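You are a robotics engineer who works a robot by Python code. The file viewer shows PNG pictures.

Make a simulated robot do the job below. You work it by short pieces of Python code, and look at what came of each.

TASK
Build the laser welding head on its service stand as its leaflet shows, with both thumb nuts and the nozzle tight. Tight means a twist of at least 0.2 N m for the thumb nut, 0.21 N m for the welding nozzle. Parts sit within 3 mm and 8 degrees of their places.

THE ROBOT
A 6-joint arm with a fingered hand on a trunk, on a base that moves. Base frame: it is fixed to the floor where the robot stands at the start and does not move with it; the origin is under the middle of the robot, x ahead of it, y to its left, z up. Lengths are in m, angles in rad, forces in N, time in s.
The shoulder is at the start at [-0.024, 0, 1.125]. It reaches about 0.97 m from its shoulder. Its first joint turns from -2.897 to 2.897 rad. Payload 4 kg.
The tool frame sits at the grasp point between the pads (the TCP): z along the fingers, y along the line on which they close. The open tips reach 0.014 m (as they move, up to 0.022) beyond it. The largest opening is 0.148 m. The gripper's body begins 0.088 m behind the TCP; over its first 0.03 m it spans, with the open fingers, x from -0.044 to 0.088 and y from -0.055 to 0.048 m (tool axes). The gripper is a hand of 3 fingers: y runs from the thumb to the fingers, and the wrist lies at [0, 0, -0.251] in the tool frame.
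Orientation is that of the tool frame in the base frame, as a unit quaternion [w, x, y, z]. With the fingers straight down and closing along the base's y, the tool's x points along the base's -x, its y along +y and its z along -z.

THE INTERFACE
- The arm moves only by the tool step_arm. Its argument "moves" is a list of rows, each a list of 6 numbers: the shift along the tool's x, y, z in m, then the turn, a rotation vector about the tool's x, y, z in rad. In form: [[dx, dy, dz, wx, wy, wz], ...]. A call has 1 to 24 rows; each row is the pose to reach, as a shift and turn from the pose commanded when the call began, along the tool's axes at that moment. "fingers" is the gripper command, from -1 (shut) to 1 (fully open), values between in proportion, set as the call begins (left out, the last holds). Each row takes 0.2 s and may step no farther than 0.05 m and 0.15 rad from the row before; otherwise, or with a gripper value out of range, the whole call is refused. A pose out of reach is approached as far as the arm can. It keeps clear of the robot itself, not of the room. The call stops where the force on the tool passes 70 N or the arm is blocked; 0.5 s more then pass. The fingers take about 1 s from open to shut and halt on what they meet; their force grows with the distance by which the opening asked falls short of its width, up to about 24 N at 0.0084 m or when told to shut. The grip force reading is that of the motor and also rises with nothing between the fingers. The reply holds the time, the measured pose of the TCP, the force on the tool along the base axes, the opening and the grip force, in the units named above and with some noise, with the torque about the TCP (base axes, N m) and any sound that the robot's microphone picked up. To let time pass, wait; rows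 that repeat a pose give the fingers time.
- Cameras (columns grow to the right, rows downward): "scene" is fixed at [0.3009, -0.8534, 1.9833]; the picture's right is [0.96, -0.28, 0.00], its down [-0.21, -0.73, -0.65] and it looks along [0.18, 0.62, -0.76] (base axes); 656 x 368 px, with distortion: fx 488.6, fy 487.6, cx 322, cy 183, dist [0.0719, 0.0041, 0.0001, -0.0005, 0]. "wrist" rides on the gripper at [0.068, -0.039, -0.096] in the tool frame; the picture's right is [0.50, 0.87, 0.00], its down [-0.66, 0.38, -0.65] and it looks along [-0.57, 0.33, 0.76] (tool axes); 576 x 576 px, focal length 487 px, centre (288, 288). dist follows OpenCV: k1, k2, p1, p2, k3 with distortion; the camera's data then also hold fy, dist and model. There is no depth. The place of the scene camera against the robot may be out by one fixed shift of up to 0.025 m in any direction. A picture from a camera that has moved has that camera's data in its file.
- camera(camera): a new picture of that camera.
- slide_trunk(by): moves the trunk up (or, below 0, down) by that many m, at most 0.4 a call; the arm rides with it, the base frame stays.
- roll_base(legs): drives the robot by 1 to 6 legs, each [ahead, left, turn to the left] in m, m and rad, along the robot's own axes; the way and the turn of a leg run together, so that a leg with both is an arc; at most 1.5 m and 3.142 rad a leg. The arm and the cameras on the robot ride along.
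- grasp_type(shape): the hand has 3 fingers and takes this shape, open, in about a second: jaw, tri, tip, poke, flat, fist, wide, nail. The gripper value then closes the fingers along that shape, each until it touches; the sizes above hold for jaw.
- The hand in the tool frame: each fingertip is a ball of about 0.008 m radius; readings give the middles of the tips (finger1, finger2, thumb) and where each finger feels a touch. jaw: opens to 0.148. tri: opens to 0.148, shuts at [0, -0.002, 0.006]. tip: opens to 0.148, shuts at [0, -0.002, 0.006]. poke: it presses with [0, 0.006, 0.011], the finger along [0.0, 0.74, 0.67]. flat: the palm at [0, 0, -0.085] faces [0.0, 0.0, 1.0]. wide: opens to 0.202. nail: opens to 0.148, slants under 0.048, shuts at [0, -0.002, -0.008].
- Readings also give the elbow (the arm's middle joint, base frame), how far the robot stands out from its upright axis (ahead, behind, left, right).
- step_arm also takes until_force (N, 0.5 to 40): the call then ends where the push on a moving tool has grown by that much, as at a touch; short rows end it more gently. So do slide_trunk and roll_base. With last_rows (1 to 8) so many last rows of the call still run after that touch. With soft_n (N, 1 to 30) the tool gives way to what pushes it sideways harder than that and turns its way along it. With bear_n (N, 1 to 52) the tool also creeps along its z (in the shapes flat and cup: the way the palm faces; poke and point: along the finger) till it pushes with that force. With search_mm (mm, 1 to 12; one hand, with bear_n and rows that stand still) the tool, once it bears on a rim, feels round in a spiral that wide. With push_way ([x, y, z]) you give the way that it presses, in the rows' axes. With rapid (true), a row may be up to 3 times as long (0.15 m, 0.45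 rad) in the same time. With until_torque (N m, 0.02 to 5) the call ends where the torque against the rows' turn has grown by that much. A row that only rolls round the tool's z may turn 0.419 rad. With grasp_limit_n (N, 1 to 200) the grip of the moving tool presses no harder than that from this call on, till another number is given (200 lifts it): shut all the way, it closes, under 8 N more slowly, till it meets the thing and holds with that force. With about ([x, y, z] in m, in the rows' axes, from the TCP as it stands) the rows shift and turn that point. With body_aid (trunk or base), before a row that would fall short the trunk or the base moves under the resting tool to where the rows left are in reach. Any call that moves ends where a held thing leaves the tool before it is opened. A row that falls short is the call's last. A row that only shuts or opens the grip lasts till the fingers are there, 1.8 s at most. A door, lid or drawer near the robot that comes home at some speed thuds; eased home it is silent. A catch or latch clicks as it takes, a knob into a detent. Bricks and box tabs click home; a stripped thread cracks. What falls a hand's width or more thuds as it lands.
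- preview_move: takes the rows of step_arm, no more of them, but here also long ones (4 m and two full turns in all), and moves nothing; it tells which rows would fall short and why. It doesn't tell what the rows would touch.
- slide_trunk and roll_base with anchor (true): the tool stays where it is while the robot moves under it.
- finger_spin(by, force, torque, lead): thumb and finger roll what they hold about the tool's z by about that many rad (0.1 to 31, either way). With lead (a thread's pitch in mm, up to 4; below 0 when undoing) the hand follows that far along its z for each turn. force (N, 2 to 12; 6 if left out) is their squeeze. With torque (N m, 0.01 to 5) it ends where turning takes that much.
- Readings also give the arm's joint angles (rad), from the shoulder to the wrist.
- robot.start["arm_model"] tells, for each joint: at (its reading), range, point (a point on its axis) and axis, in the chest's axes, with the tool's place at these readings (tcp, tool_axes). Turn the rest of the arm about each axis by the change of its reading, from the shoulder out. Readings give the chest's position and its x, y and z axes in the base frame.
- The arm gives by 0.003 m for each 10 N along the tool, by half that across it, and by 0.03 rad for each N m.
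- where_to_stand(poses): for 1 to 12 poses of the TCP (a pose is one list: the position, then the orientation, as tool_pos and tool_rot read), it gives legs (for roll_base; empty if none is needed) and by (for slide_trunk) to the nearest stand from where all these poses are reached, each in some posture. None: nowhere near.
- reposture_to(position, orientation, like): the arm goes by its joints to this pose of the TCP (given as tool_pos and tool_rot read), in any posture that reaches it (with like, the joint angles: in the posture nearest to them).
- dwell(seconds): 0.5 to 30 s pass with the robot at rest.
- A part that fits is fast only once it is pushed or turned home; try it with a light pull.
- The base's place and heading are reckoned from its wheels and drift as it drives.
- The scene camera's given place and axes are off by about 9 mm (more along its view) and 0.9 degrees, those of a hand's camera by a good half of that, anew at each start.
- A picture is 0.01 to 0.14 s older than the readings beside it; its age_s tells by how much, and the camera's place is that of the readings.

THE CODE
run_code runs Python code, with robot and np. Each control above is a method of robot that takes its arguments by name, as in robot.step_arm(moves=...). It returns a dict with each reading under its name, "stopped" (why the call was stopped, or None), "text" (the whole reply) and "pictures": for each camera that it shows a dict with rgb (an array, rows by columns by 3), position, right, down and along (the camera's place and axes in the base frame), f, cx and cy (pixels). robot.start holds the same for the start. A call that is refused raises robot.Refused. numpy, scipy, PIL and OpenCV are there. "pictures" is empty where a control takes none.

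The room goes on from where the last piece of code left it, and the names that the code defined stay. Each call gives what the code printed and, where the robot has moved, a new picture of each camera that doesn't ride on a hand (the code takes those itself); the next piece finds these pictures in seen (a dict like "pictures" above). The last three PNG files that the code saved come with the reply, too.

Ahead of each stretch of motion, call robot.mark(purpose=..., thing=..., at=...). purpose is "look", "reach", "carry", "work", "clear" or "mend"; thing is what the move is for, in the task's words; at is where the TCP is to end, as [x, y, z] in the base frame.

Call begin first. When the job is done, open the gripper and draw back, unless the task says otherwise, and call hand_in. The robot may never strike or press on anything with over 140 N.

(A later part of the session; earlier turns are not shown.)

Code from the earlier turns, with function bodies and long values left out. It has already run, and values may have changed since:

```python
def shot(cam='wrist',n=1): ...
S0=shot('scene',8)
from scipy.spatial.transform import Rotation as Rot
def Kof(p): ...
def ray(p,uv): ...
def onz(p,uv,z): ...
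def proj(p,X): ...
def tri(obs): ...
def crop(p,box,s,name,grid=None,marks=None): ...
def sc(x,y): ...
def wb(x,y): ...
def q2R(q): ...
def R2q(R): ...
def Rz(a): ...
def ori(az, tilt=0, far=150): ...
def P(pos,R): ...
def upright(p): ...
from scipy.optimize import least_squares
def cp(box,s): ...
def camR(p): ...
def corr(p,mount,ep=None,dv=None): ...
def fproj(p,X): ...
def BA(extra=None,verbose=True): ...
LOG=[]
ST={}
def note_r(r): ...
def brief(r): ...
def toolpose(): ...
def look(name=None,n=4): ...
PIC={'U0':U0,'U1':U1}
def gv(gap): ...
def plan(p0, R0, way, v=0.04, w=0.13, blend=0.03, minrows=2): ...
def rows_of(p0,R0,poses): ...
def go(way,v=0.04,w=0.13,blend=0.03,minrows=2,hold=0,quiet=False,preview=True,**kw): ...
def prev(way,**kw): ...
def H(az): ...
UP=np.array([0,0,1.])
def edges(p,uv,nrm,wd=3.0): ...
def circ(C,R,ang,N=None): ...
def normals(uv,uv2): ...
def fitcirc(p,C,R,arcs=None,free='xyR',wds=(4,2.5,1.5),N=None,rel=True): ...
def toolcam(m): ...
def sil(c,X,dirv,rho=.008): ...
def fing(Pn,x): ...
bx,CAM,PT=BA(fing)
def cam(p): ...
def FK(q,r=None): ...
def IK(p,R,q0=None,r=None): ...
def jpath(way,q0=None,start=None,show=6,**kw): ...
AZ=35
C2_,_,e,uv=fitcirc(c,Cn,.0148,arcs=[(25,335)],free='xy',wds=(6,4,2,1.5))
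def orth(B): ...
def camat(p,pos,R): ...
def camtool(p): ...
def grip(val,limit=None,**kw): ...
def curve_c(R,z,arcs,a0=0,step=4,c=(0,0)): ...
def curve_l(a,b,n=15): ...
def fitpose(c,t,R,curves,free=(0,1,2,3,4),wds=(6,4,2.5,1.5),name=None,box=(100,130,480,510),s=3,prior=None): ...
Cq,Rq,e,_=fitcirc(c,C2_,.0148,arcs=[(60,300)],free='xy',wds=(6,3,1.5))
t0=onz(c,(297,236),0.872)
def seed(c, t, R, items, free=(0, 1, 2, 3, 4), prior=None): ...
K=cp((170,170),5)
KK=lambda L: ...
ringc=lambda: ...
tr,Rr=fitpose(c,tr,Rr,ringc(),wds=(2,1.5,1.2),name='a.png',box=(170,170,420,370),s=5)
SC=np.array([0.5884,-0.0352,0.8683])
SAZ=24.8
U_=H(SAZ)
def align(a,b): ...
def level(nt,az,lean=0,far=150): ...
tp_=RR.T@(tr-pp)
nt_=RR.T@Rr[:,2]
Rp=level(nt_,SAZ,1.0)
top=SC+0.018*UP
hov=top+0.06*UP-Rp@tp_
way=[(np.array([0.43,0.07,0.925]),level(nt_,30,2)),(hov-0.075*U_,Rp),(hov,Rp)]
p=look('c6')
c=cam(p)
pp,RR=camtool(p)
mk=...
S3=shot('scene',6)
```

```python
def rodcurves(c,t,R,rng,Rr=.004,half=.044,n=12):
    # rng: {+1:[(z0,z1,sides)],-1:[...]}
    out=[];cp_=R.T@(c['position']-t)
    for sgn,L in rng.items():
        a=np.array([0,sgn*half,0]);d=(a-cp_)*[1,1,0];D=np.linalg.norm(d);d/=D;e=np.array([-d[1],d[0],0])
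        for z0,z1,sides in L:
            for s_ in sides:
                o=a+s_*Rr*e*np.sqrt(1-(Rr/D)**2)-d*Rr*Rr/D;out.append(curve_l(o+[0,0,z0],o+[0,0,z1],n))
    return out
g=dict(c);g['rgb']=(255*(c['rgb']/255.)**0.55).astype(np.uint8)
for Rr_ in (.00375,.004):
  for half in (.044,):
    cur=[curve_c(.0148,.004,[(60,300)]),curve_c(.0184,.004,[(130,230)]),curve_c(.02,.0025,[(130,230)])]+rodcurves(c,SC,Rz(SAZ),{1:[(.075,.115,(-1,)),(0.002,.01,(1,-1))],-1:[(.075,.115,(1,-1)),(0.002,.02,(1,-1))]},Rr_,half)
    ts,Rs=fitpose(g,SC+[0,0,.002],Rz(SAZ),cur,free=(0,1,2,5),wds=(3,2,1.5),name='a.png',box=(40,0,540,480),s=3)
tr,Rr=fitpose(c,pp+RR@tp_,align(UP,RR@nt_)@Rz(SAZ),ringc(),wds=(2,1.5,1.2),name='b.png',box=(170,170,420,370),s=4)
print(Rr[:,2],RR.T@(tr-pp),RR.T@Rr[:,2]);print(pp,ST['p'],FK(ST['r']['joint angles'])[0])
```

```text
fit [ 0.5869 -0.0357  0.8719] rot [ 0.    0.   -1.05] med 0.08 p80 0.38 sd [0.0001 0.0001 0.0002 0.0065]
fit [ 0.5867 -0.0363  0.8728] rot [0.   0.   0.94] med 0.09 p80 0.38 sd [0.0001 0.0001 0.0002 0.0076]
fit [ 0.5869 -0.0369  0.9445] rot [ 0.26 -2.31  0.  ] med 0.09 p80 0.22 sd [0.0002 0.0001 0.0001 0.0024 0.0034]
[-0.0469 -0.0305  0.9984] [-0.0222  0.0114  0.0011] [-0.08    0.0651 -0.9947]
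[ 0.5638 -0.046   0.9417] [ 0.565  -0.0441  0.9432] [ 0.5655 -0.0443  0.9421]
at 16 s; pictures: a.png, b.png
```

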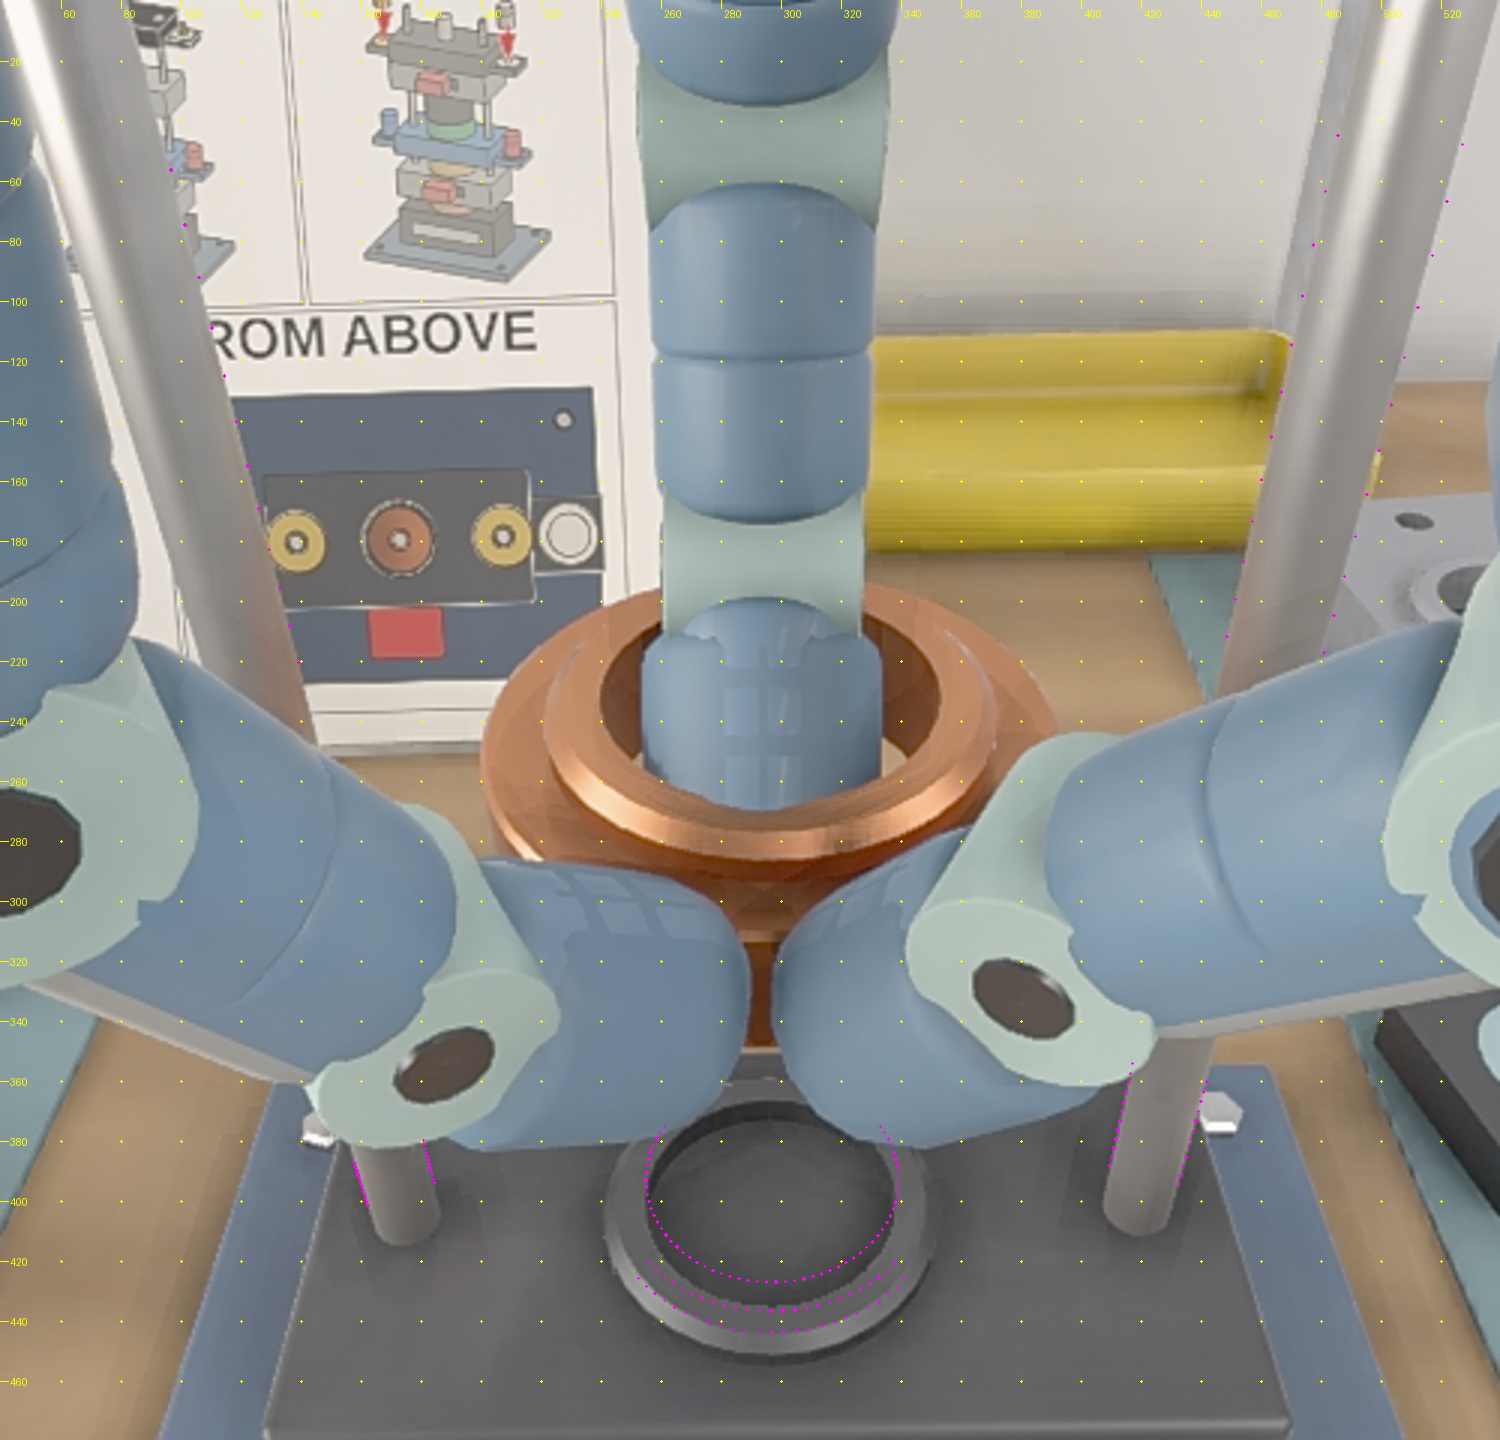

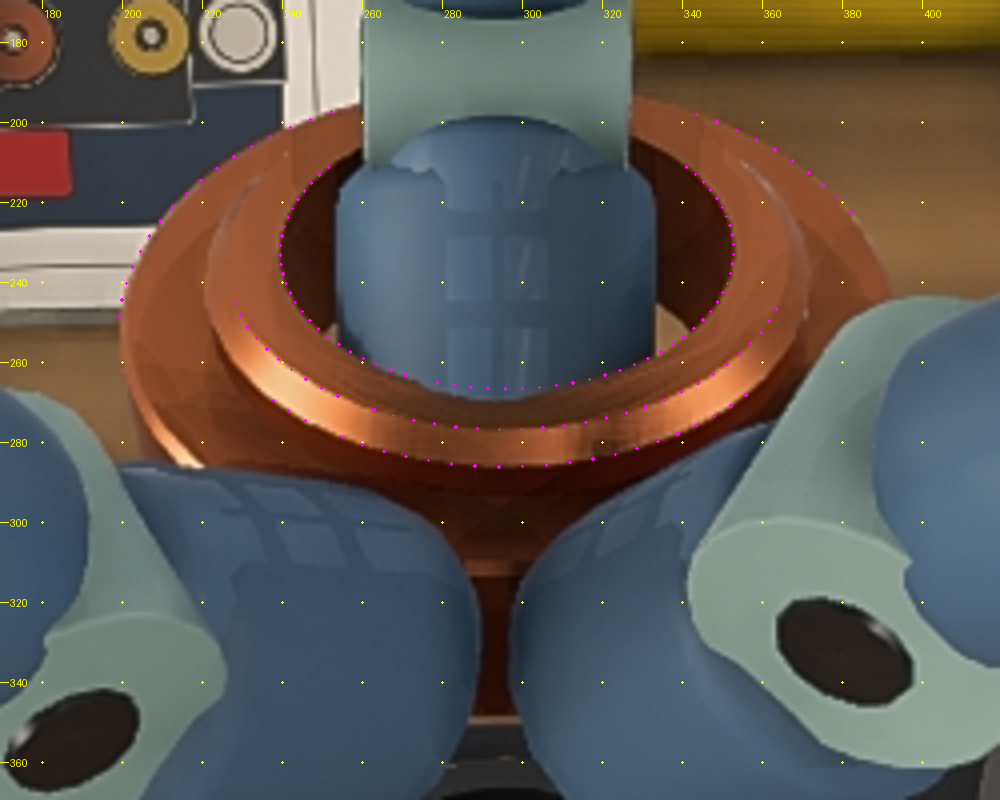

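```python
K=cp((40,0),3)
t0,R0_=seed(c,np.array([0.5868,-0.036,0.868]),Rz(SAZ),[(.0148,.004,KK([(772,1306),(647,1200),(897,1200),(772,1101)])),(.02,.0025,KK([(772,1353)]))],free=(0,1,2))
print(t0)
for Rr_ in (.0035,.00365,.0038):
    cur=[curve_c(.0148,.004,[(60,300)]),curve_c(.0184,.004,[(130,230)]),curve_c(.02,.0025,[(130,230)])]+rodcurves(c,SC,Rz(SAZ),{1:[(.075,.115,(-1,)),(0.002,.01,(1,-1))],-1:[(.075,.115,(1,-1)),(0.002,.02,(1,-1))]},Rr_,.044)+[curve_l([-.028,-.05,-.0005],[-.028,.05,-.0005])][:0]
    ts,Rs=fitpose(g,np.array([0.5868,-0.036,t0[2]]),Rz(SAZ),cur,free=(0,1,2,5),wds=(2.5,2,1.5),name='a.png',box=(40,0,540,480),s=3)
for q in [(307,1149),(1129,1137)]:
    print(Rz(SAZ).T@(onz(c,(q[0]/2.4-.5,q[1]/2.4-.5),ts[2]-.0005)-ts))
```

```text
seed rms 0.32
[ 0.5866 -0.0363  0.8685]
fit [ 0.5866 -0.0361  0.8682] rot [ 0.    0.   -1.49] med 0.11 p80 0.27 sd [0.0001 0.0001 0.0002 0.0035]
fit [ 0.5867 -0.036   0.8681] rot [ 0.    0.   -0.94] med 0.16 p80 0.33 sd [0.0001 0.0001 0.0002 0.0039]
fit [ 0.5865 -0.0361  0.8684] rot [0.   0.   0.41] med 0.16 p80 0.32 sd [0.0001 0.0001 0.0001 0.0028]
[-0.0272  0.055  -0.0005]
[-0.0267 -0.0553 -0.0005]
at 16 s; pictures: a.png
```

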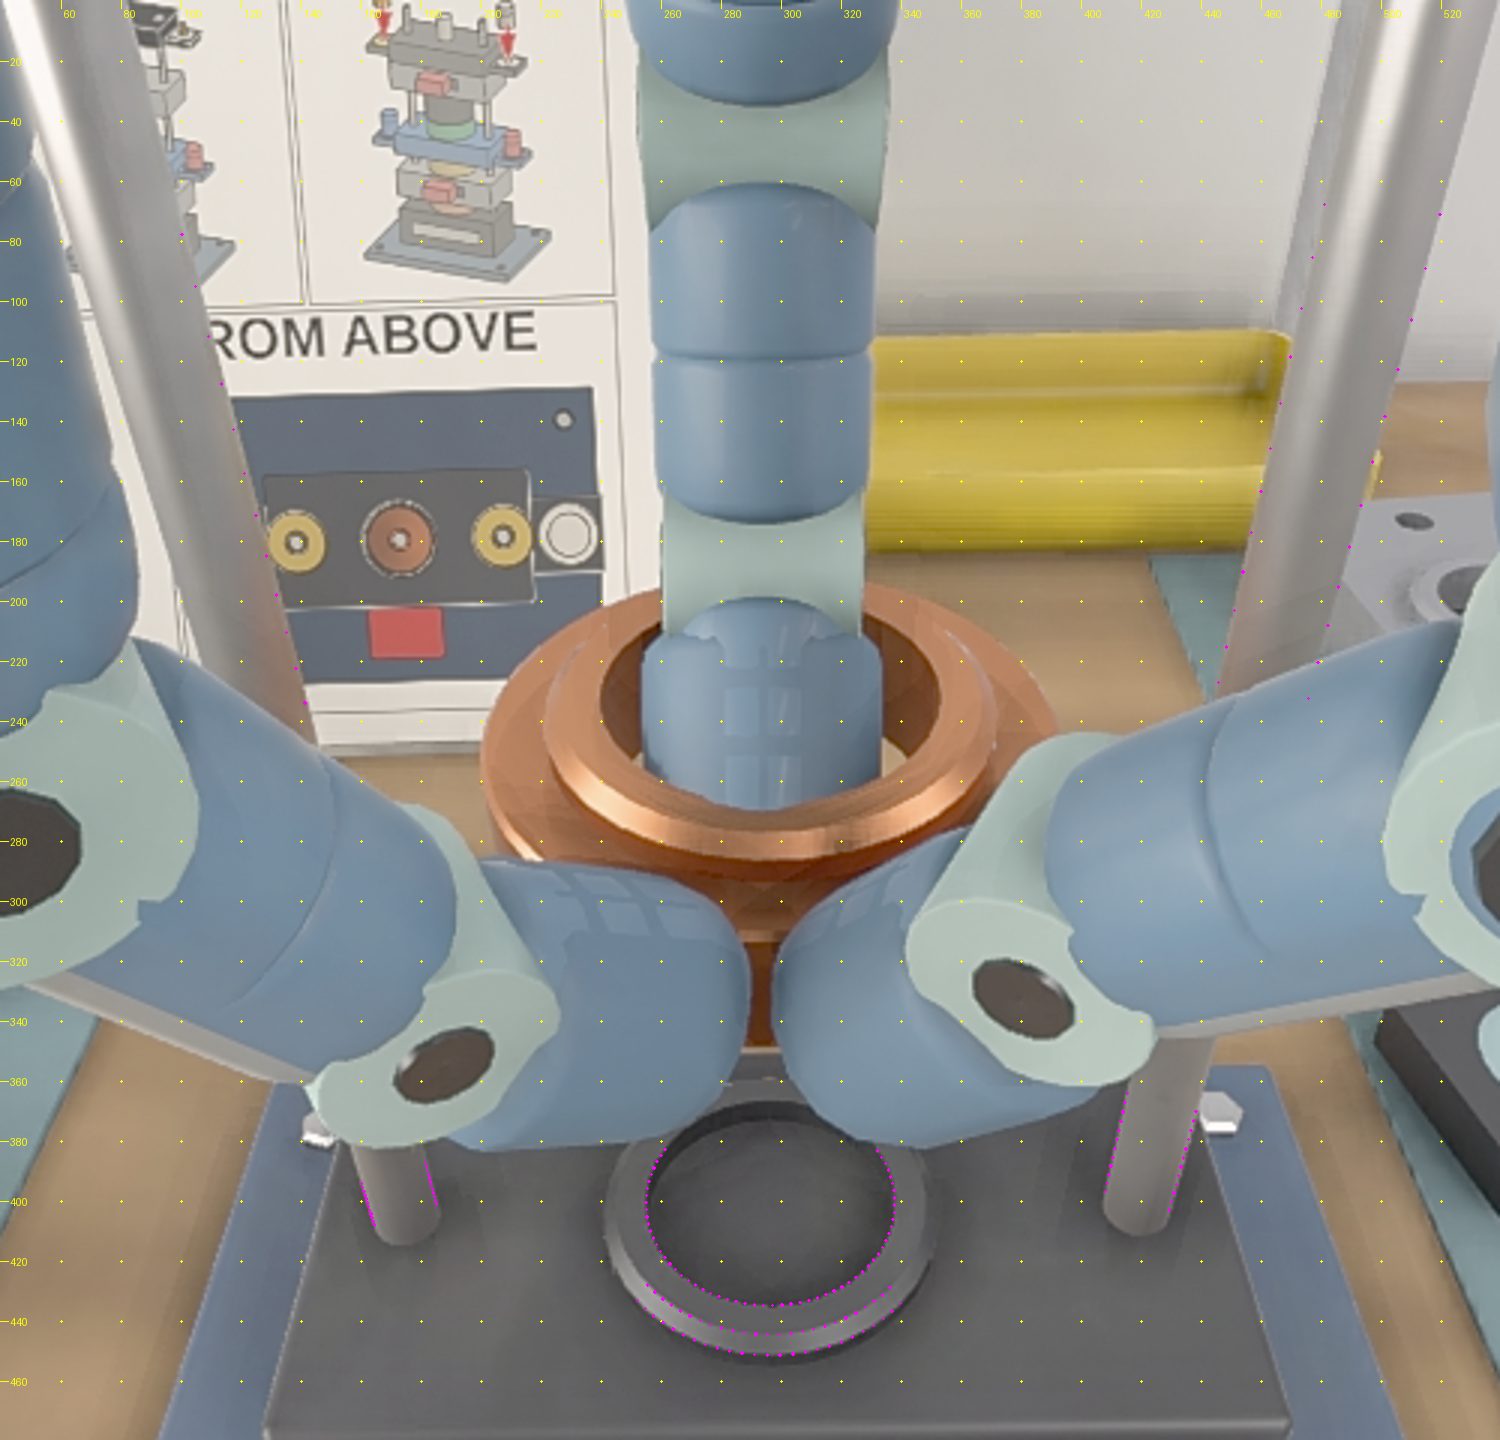

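```python
def lean_n(az,lean): return UP*np.cos(np.radians(lean))-H(az)*np.sin(np.radians(lean))
def toolfor(pp,RR,pt,D,target):
    # turn everything by D, and bring the part's point pt to target
    return target+D@(pp-pt),D@RR
bot=tr-0.018*Rr[:,2]
D=align(Rr[:,2],lean_n(SAZ,1.7))
tgt=np.array([0.5866,-0.0361,0.8683])
a,B=toolfor(pp,RR,bot,D,tgt)
r=go([(a+0.011*UP,B)],v=0.02)
r=go([(a-0.004*UP,B)],v=0.004,until_force=4)
p=look('c7');c=cam(p);pp,RR=camtool(p)
crop(p,(40,0,540,480),3,'a.png',grid=20)
```

```text
t: 17.1 | tool_pos: [0.5633, -0.0439, 0.897] | tool_rot: [0.058, 0.046, 0.996, 0.041] | force: [0.7, 0.3, -1.9] | moment: [-0.02, 0.06, 0.01] | finger_gap: 0.0117 | finger_force: 11.8 | fingertips: [[0.0078, 0.0049, 0.0036], [-0.013, 0.0072, 0.0056], [-0.0002, -0.0113, 0.0043]] | touch: [[0.0027, 0.0055, 0.0052], [-0.0089, 0.005, 0.0043], [-0.004, -0.0069, 0.0047]] | joint angles: [-0.45, 0.384, 0.0, 2.166, -0.122, 0.333, -0.925] | joints allow a turn about the tool's z of: [3.84, -2.094]
  err mm [1.5 1.9 1.4] deg [ 0.32 -0.23  0.02] stopped: None
t: 18.6 | tool_pos: [0.5636, -0.0458, 0.8861] | tool_rot: [0.056, 0.047, 0.997, 0.035] | force: [0.3, 0.4, -1.4] | moment: [0.0, 0.03, 0.03] | finger_gap: 0.0112 | finger_force: 11.9 | fingertips: [[0.0078, 0.0049, 0.0036], [-0.0129, 0.0076, 0.0064], [-0.0002, -0.0097, 0.0049]] | touch: [[0.0033, 0.0049, 0.0057], [-0.0092, 0.0044, 0.0033], [-0.0044, -0.0067, 0.0048]] | joint angles: [-0.45, 0.408, 0.0, 2.164, -0.147, 0.319, -0.901] | joints allow a turn about the tool's z of: [3.84, -2.094] | stopped in row 5: the force on the tool changed by as much as was asked; the commanded pose now lies on the row's line, as far along as the tool got
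  err mm [ 0.7 -1.3  6.4] deg [-0.28 -0.02  0.06] stopped: stopped in row 5: the force on the tool changed by as much as was asked; the commanded pose now lies on the row's line, as far along as the tool got
at 19 s; pictures: scene, a.png
```

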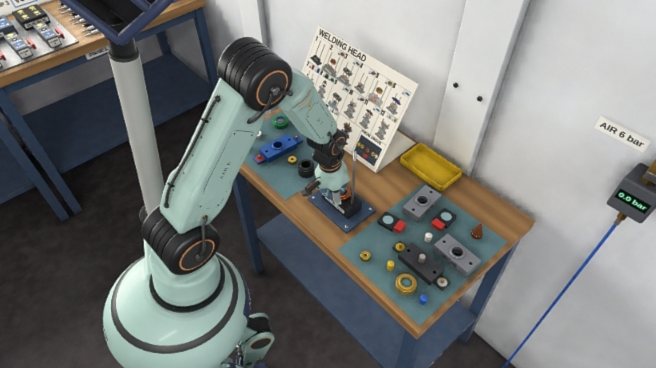

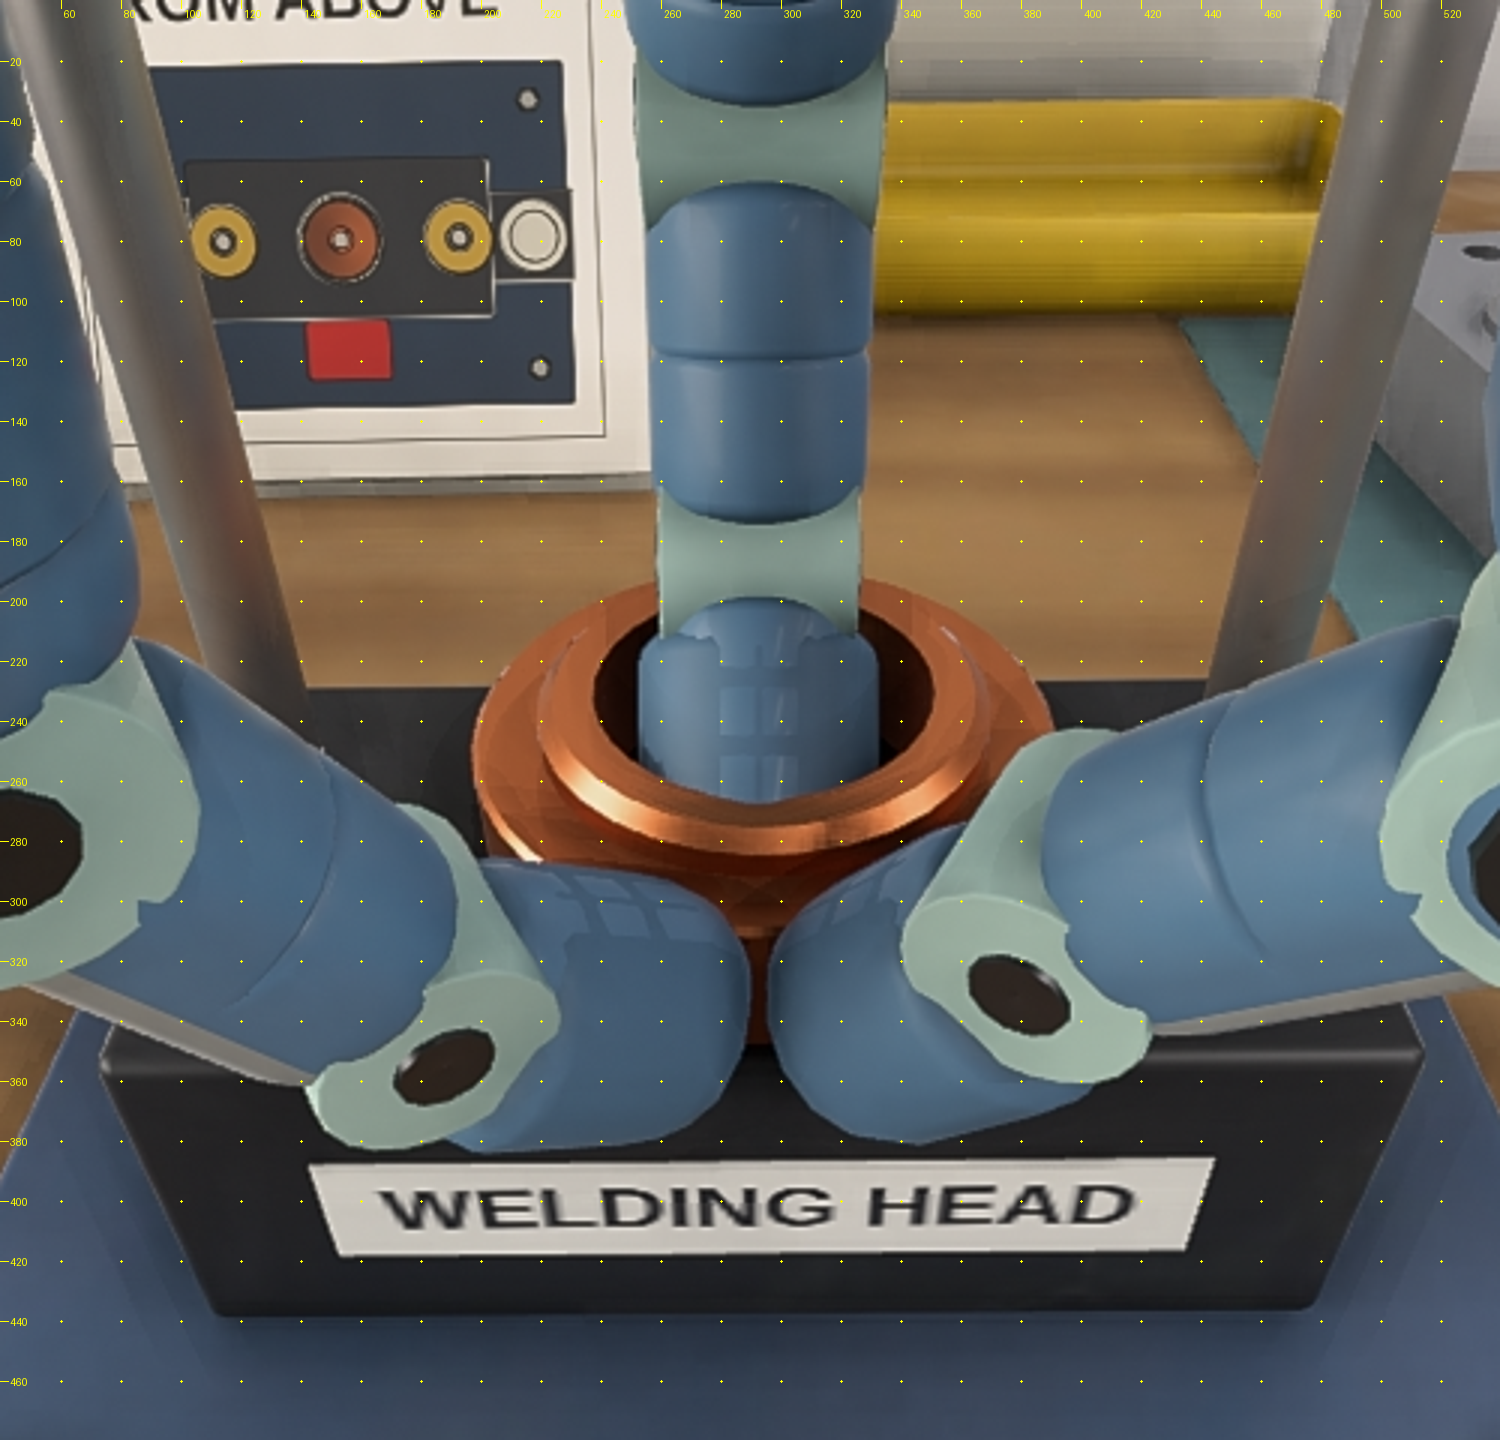

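```python
def gam(c,g_=0.55):
    g=dict(c);g['rgb']=(255*(c['rgb']/255.)**g_).astype(np.uint8);return g
tp_=np.array([-0.0222,0.0114,0.0011]);nt_=np.array([-0.08,0.0651,-0.9947])
K=cp((40,0),3)
tr,Rr=seed(c,pp+RR@tp_,align(UP,RR@nt_)@Rz(SAZ),[(.0148,0,KK([(594,695),(935,690),(650,770),(885,765)])),(.02,-.0015,KK([(765,856)])),(.0259,-.0046,KK([(472,755),(640,588),(890,586),(1045,700)]))],prior=[.002]*3+[.05]*3)
tr,Rr=fitpose(c,tr,Rr,ringc(),wds=(2,1.5,1.2),name='b.png',box=(170,170,420,370),s=4)
print('ring n',Rr[:,2],'bottom',tr-.018*Rr[:,2])
SAZ=24.9;U_=H(SAZ);V_=H(SAZ+90)
t0,R0_=seed(c,SC,Rz(SAZ),[('p',[-.027,.055,-.0005],K(101,1068)),('p',[-.027,-.055,-.0005],K(1424,1054)),('l',[.027,.05,0],[.027,-.05,0],KK([(380,686),(1130,680)]))],free=(0,1,2,5))
print(t0)
cur=rodcurves(c,SC,Rz(SAZ),{1:[(.015,.06,(-1,)),(.04,.065,(1,))],-1:[(.015,.06,(1,-1))]},.0038)+[curve_l([.027,.03,0],[.027,.04,0],6),curve_l([.027,-.03,0],[.027,-.04,0],6),curve_l([-.0265,-.035,-.0005],[-.0265,-.05,-.0005],6),curve_l([-.0265,.046,-.0005],[-.0265,.053,-.0005],6)]
ts,Rs=fitpose(gam(c),t0,R0_,cur,free=(0,1,2,5),wds=(3,2,1.5),name='a.png',box=(40,0,540,480),s=3)
print('offset u,v,z',Rz(SAZ).T@(tr-.018*Rr[:,2]-ts), Rz(SAZ).T@Rr[:,2])
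```

```text
seed rms 0.16
fit [ 0.5867 -0.037   0.889 ] rot [ 0.06 -0.01  0.  ] med 0.08 p80 0.15 sd [0.0002 0.0001 0.0001 0.0024 0.0042]
ring n [-0.0258 -0.0109  0.9996] bottom [ 0.5871 -0.0368  0.871 ]
seed rms 0.33
[ 0.5875 -0.036   0.8697]
fit [ 0.5879 -0.0357  0.8691] rot [0.   0.   0.08] med 0.1 p80 0.3 sd [0.0001 0.0001 0.0001 0.0016]
offset u,v,z [-0.0012 -0.0006  0.0019] [-0.028   0.001   0.9996]
at 19 s; pictures: b.png, a.png
```

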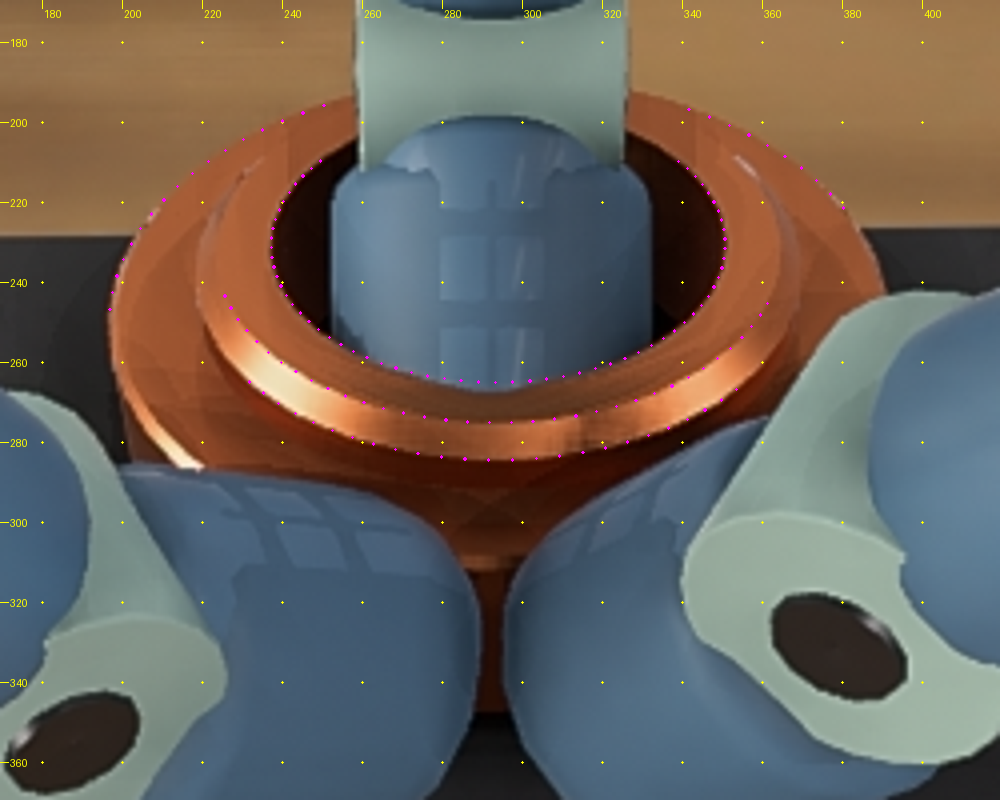

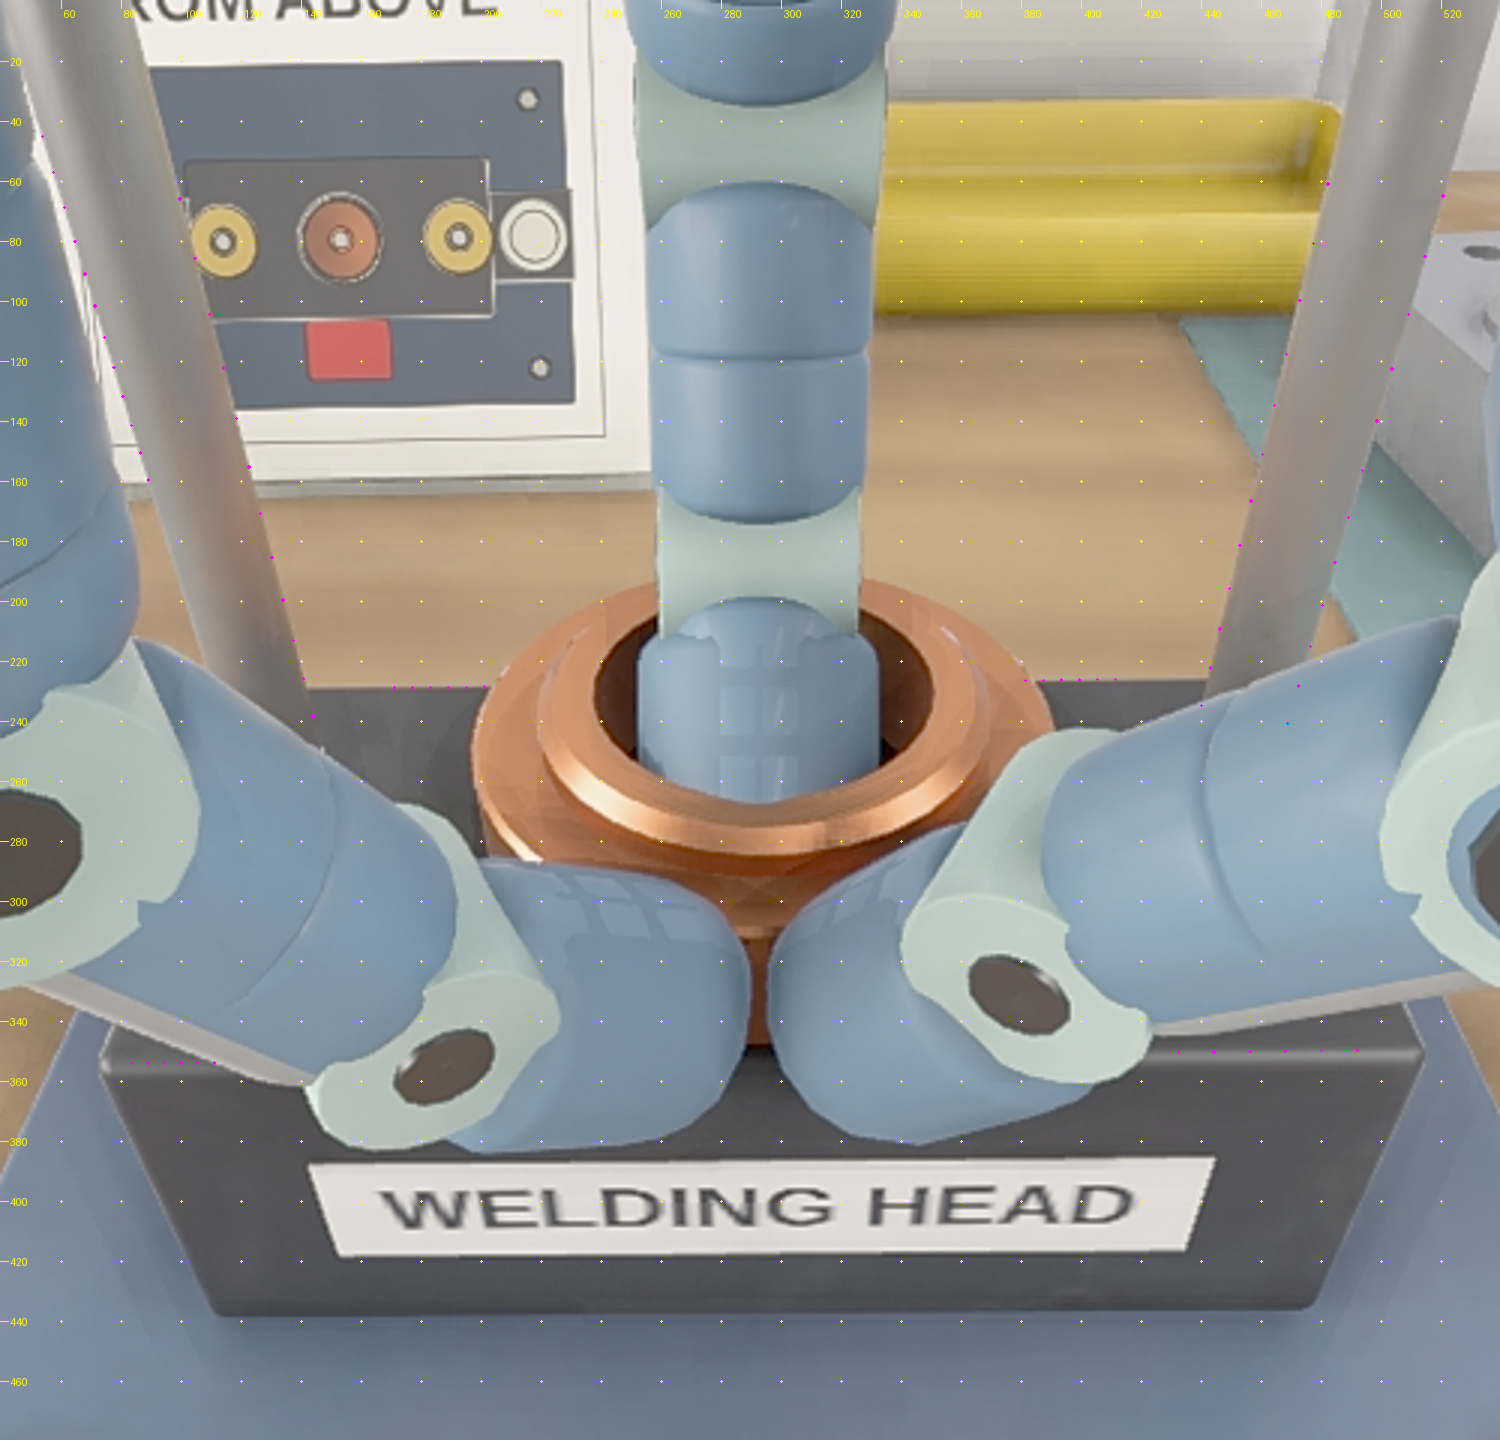

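```python
def look(name=None,n=4):
    p=upright(shot('wrist',n));p['epoch']=ST.get('epoch',1);p['tips']=np.array(ST['r']['fingertips']);p['log']=LOG[-1]
    if name: PIC[name]=p
    ST['cmd']=camtool(p)
    return p
def go(way,v=0.04,w=0.13,blend=0.03,minrows=2,hold=0,pre=0,quiet=False,**kw):
    p0,R0=ST['cmd'];ps=[(p0,R0)]*pre+plan(p0,R0,way,v,w,blend,minrows);ps+=[ps[-1]]*hold
    while ps:
        ch,ps=ps[:24],ps[24:]
        r=robot.step_arm(moves=rows_of(p0,R0,ch),**kw);note_r(r);kw.pop('fingers',None)
        if r['stopped']:
            m=(toolpose()[0]+ST['p']+FK(r['joint angles'])[0])/3
            L=np.array([p0]+[a for a,b in ch]);best=None
            for i in range(len(ch)):
                d=L[i+1]-L[i];t=np.clip((m-L[i])@d/max(d@d,1e-12),0,1);q=L[i]+t*d;e=np.linalg.norm(q-m)
                if best is None or e<best[0]:best=(e,q,ch[i][1])
            ST['cmd']=(best[1],best[2]);break
        p0,R0=ch[-1];ST['cmd']=(p0,R0)
    if not quiet: brief(r)
    p,R=toolpose();m=(p+ST['p']+FK(r['joint angles'])[0])/3
    print('  err mm',np.round((m-way[-1][0])*1000,1),'deg',np.round(np.degrees(Rot.from_matrix(R@way[-1][1].T).as_rotvec()),2))
    return r
def brief(r):
    keys=[l for l in r['text'].split('\n') if not l.startswith(('elbow','trunk travel','robot x','stands out','chest','shape','joints allow','tool_rot'))]
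    print(' | '.join(keys))
ST['cmd']=(pp,RR)
a=pp+0.0012*U_+0.0006*V_
r=go([(a,RR),(a-0.005*UP,RR)],v=0.0015,blend=0.0005,until_force=6)
p=look('c8');c=cam(p);pp,RR=camtool(p)
tr,Rr=fitpose(c,pp+RR@(camtool(PIC['c7'])[1].T@(tr-camtool(PIC['c7'])[0])),Rr,ringc(),wds=(3,2,1.5,1.2),name='b.png',box=(170,170,420,370),s=4)
t0,R0_=ts,Rs
ts,Rs=fitpose(gam(c),t0,R0_,cur,free=(0,1,2,5),wds=(6,4,2,1.5),name='a.png',box=(40,0,540,480),s=2)
print('offset u,v,z',Rz(SAZ).T@(tr-.018*Rr[:,2]-ts), Rz(SAZ).T@Rr[:,2])
```

```text
t: 20.2 | tool_pos: [0.5651, -0.0455, 0.8857] | force: [-0.1, -0.5, 1.5] | moment: [-0.05, 0.02, 0.0] | finger_gap: 0.0108 | finger_force: 11.9 | fingertips: [[0.0078, 0.0049, 0.0036], [-0.0129, 0.0076, 0.0064], [-0.0002, -0.0097, 0.0049]] | touch: [[0.0031, 0.0059, 0.0061], [-0.0088, 0.0055, 0.0046], [-0.004, -0.0058, 0.0047]] | joint angles: [-0.452, 0.41, 0.0, 2.161, -0.15, 0.321, -0.897] | stopped in row 5: the force on the tool changed by as much as was asked; the commanded pose now lies on the row's line, as far along as the tool got
  err mm [0.  0.6 4.1] deg [-0.   -0.01 -0.03]
fit [ 0.587  -0.0358  0.8879] rot [0.32 0.43 0.  ] med 0.09 p80 0.15 sd [0.0002 0.0001 0.0001 0.0024 0.0041]
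fit [ 0.5876 -0.0356  0.8683] rot [ 0.    0.   -0.03] med 0.13 p80 0.24 sd [0.0001 0.0001 0.0001 0.0016]
offset u,v,z [-0.0004  0.0001  0.0017] [-0.0204 -0.0046  0.9998]
at 20 s; pictures: scene, b.png, a.png
```

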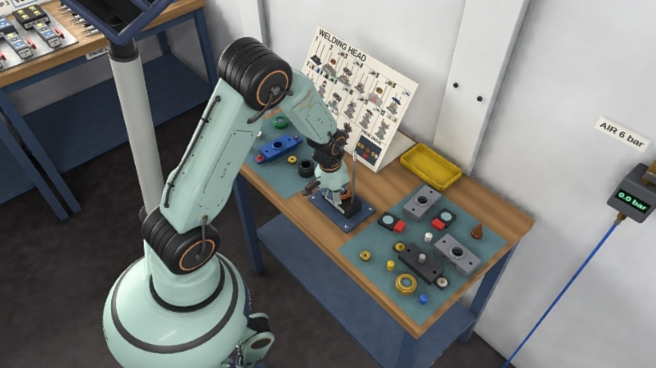

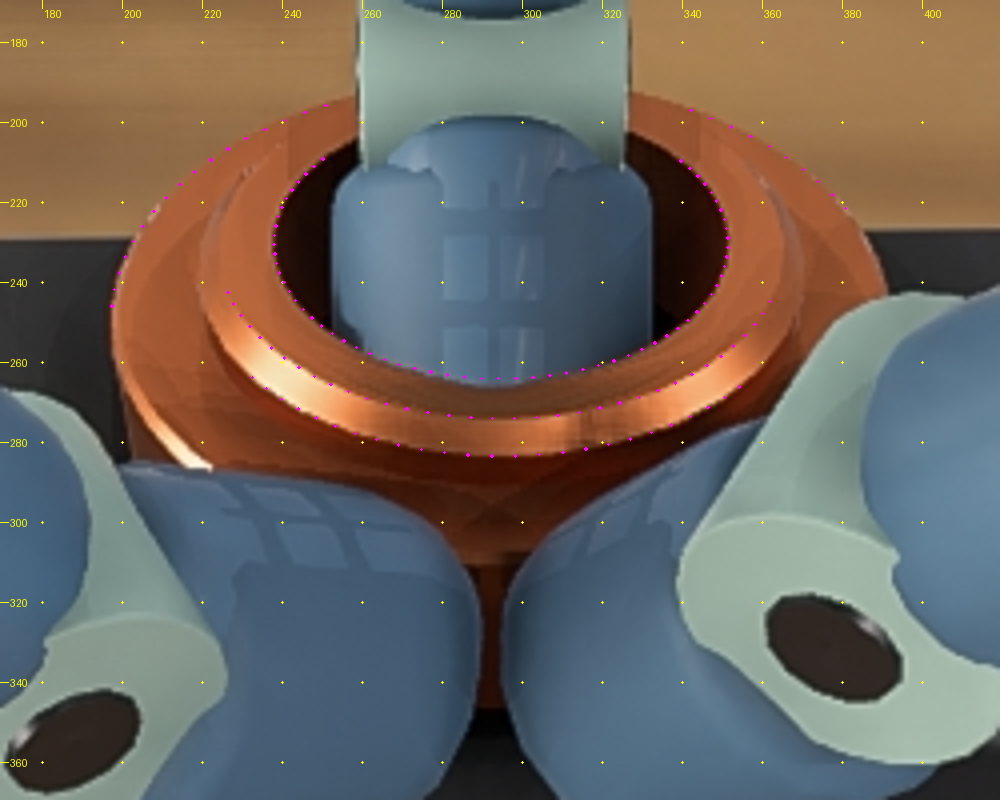

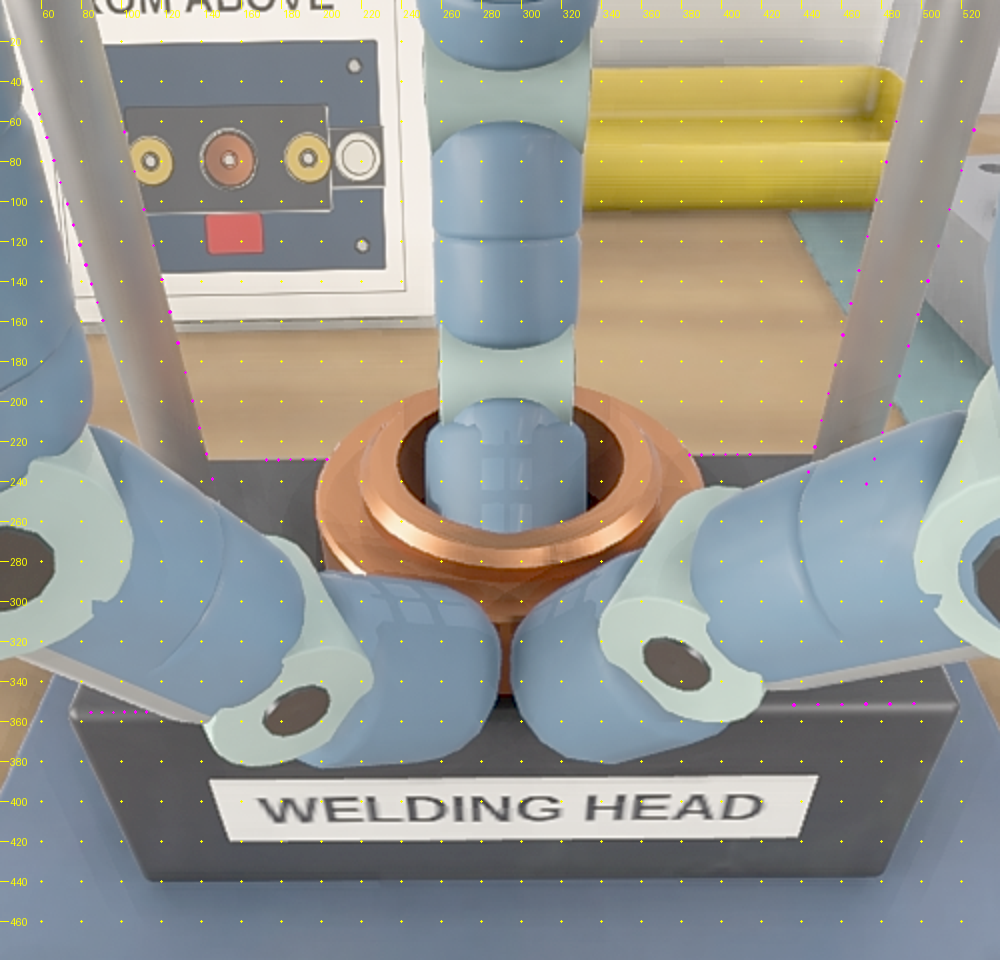

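```python
robot.mark(purpose='clear',thing='copper ring',at=(pp+0.04*UP-0.015*U_).tolist())
r=grip(gv(0.026))
r=go([(pp+0.02*UP,RR),(pp+0.04*UP-0.015*U_,RR)],v=0.015,blend=0.01)
p=look('c9');c=cam(p);pp,RR=camtool(p)
crop(p,(40,0,540,560),2.6,'a.png',grid=20)
```

```text
t: 21.4 | tool_pos: [0.5651, -0.0454, 0.8855] | force: [-0.2, 0.0, 0.7] | mean force: [0.07, -0.06, 0.14] | moment: [-0.01, -0.01, -0.02] | finger_gap: 0.0264 | finger_force: 0.0 | fingertips: [[0.0173, 0.0112, 0.0053], [-0.0194, 0.0108, 0.0064], [-0.0001, -0.0201, 0.0064]] | joint angles: [-0.452, 0.41, 0.0, 2.162, -0.15, 0.318, -0.895]
t: 22.6 | tool_pos: [0.5507, -0.0509, 0.9249] | force: [-0.1, 0.0, 0.3] | moment: [0.06, 0.03, 0.0] | finger_gap: 0.0263 | finger_force: 0.0 | fingertips: [[0.0173, 0.0112, 0.0053], [-0.018, 0.0103, 0.0059], [0.0003, -0.0208, 0.007]] | joint angles: [-0.459, 0.291, 0.0, 2.203, -0.127, 0.396, -0.915]
  err mm [ 0.8  1.4 -0.5] deg [ 0.16 -0.17  0.03]
at 23 s; pictures: scene, a.png
```

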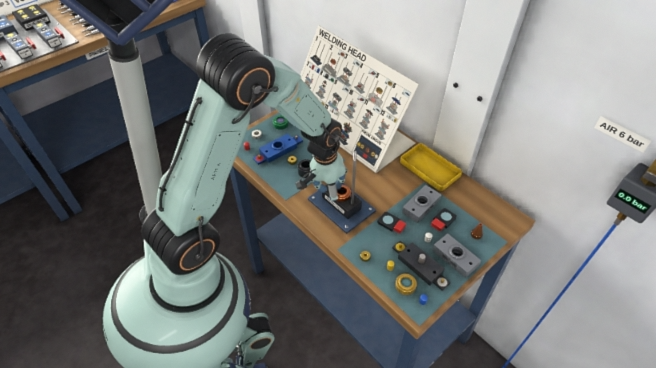

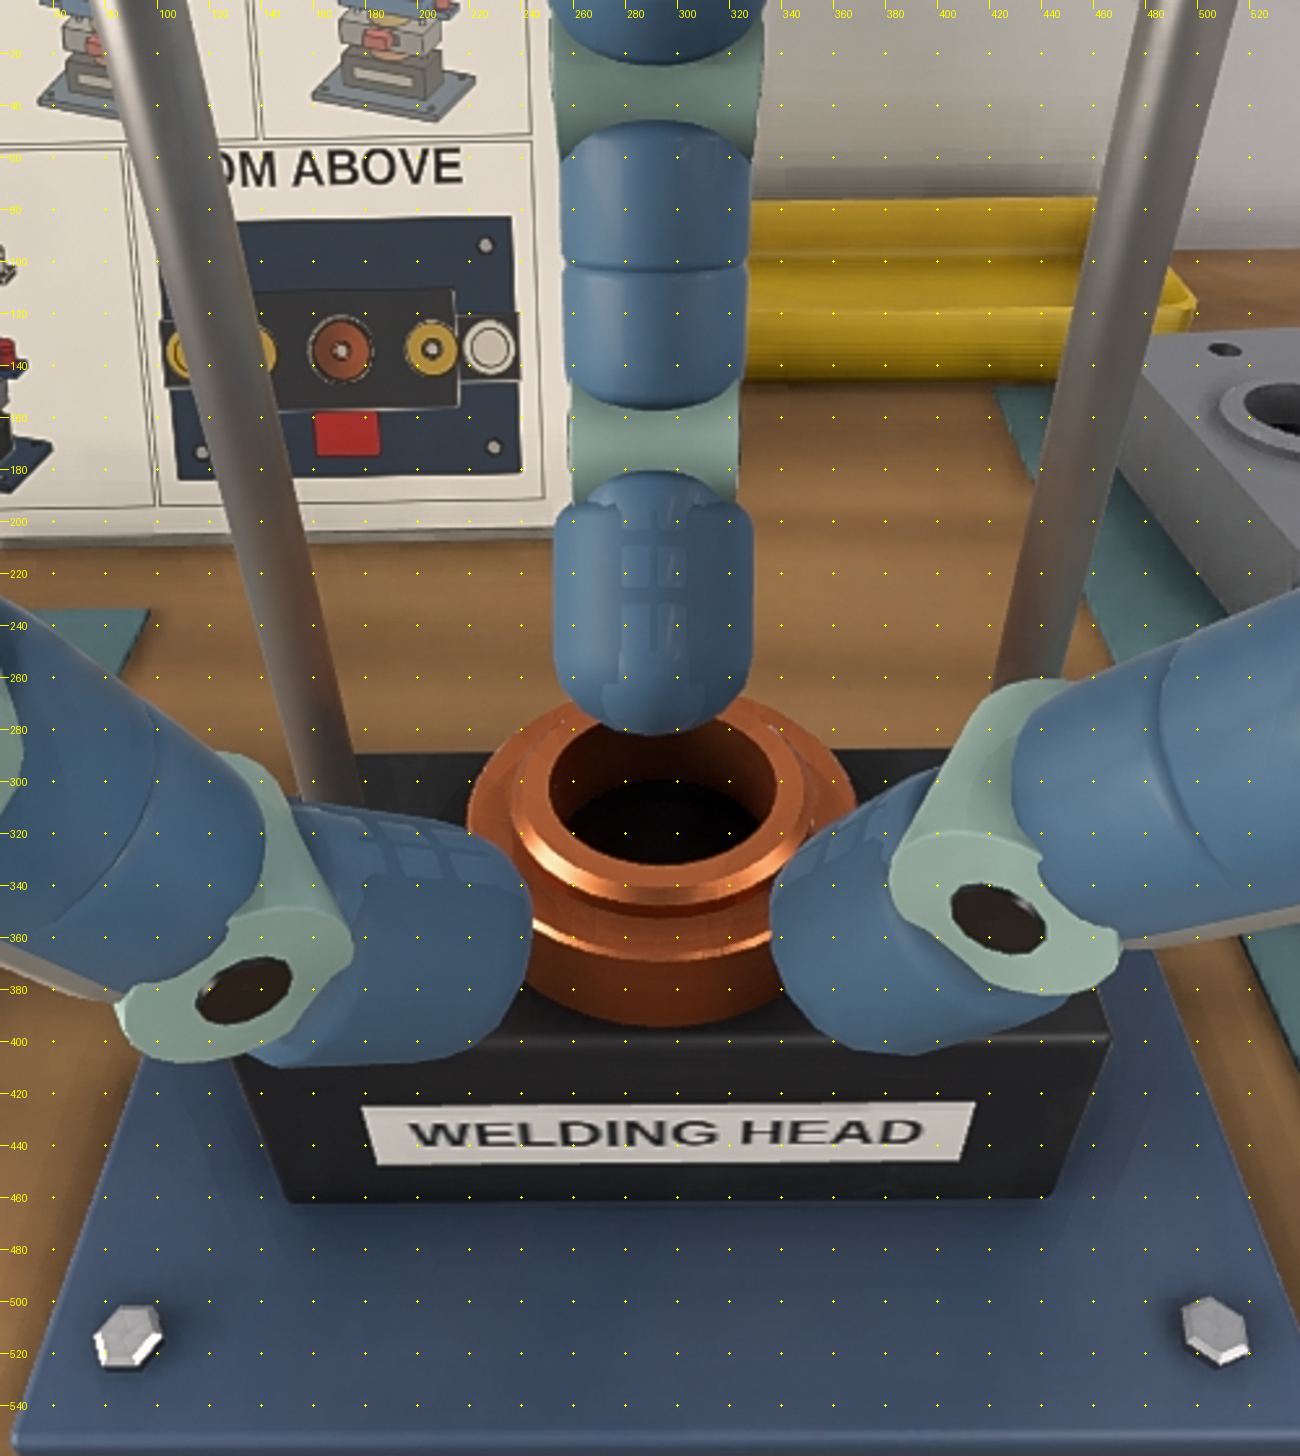

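```python
K=cp((40,0),2.6)
tr,Rr=seed(c,SC+.019*UP,Rz(SAZ),[(.0148,0,KK([(549,790),(777,787),(663,866)])),(.02,-.0015,KK([(663,905)])),(.0259,-.0046,KK([(468,820),(560,704),(760,700),(663,961)]))],prior=[.003]*3+[.02]*3)
tr,Rr=fitpose(c,tr,Rr,[curve_c(.0148,0,[(40,320)]),curve_c(.0184,0,[(110,250)]),curve_c(.02,-.0015,[(130,230)]),curve_c(.0259,-.0046,[(35,85),(290,325),(145,215)])],wds=(2,1.5,1.2),name='b.png',box=(170,230,420,430),s=5)
t0,R0_=seed(c,SC,Rz(SAZ),[('p',[-.027,-.055,-.0005],K(1111,1038)),('l',[.027,.05,0],[.027,-.05,0],KK([(400,753),(930,748)])),('l',[-.0265,.05,-.0005],[-.0265,-.05,-.0005],KK([(520,1043),(780,1039)]))],free=(0,1,2),prior=[.002]*6)
cur2=rodcurves(c,SC,Rz(SAZ),{1:[(.02,.1,(-1,1))],-1:[(.03,.1,(1,-1))]},.0038)+[curve_l([.027,.03,0],[.027,.04,0],6),curve_l([.027,-.03,0],[.027,-.04,0],6),curve_l([-.0265,-.015,-.0005],[-.0265,.02,-.0005],10)]
ts,Rs=fitpose(gam(c),t0,R0_,cur2,free=(0,1,2,5),wds=(5,3,2,1.5),name='a.png',box=(40,0,540,480),s=2)
print('offset',Rz(SAZ).T@(tr-ts),Rr[:,2]);print('bottom edge',fitcirc(c,tr-.018*UP,.026,arcs=[(150,210)],free='z',wds=(4,2))[0]-ts)
crop(S0,(380,175,490,290),11,'c.png',grid=10)
```

```text
seed rms 0.17
fit [ 0.5877 -0.0342  0.887 ] rot [0.27 0.83 0.  ] med 0.07 p80 0.13 sd [0.0003 0.0001 0.0003 0.0031 0.0056]
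seed rms 0.35
fit [ 0.5885 -0.0342  0.8677] rot [0.   0.   0.02] med 0.15 p80 0.46 sd [0.0001 0.0001 0.0001 0.0029]
offset [-0.0007  0.0003  0.0193] [0.0068 0.003  1.    ]
bottom edge [-0.0008 -0.      0.0021]
at 23 s; pictures: b.png, a.png, c.png
```

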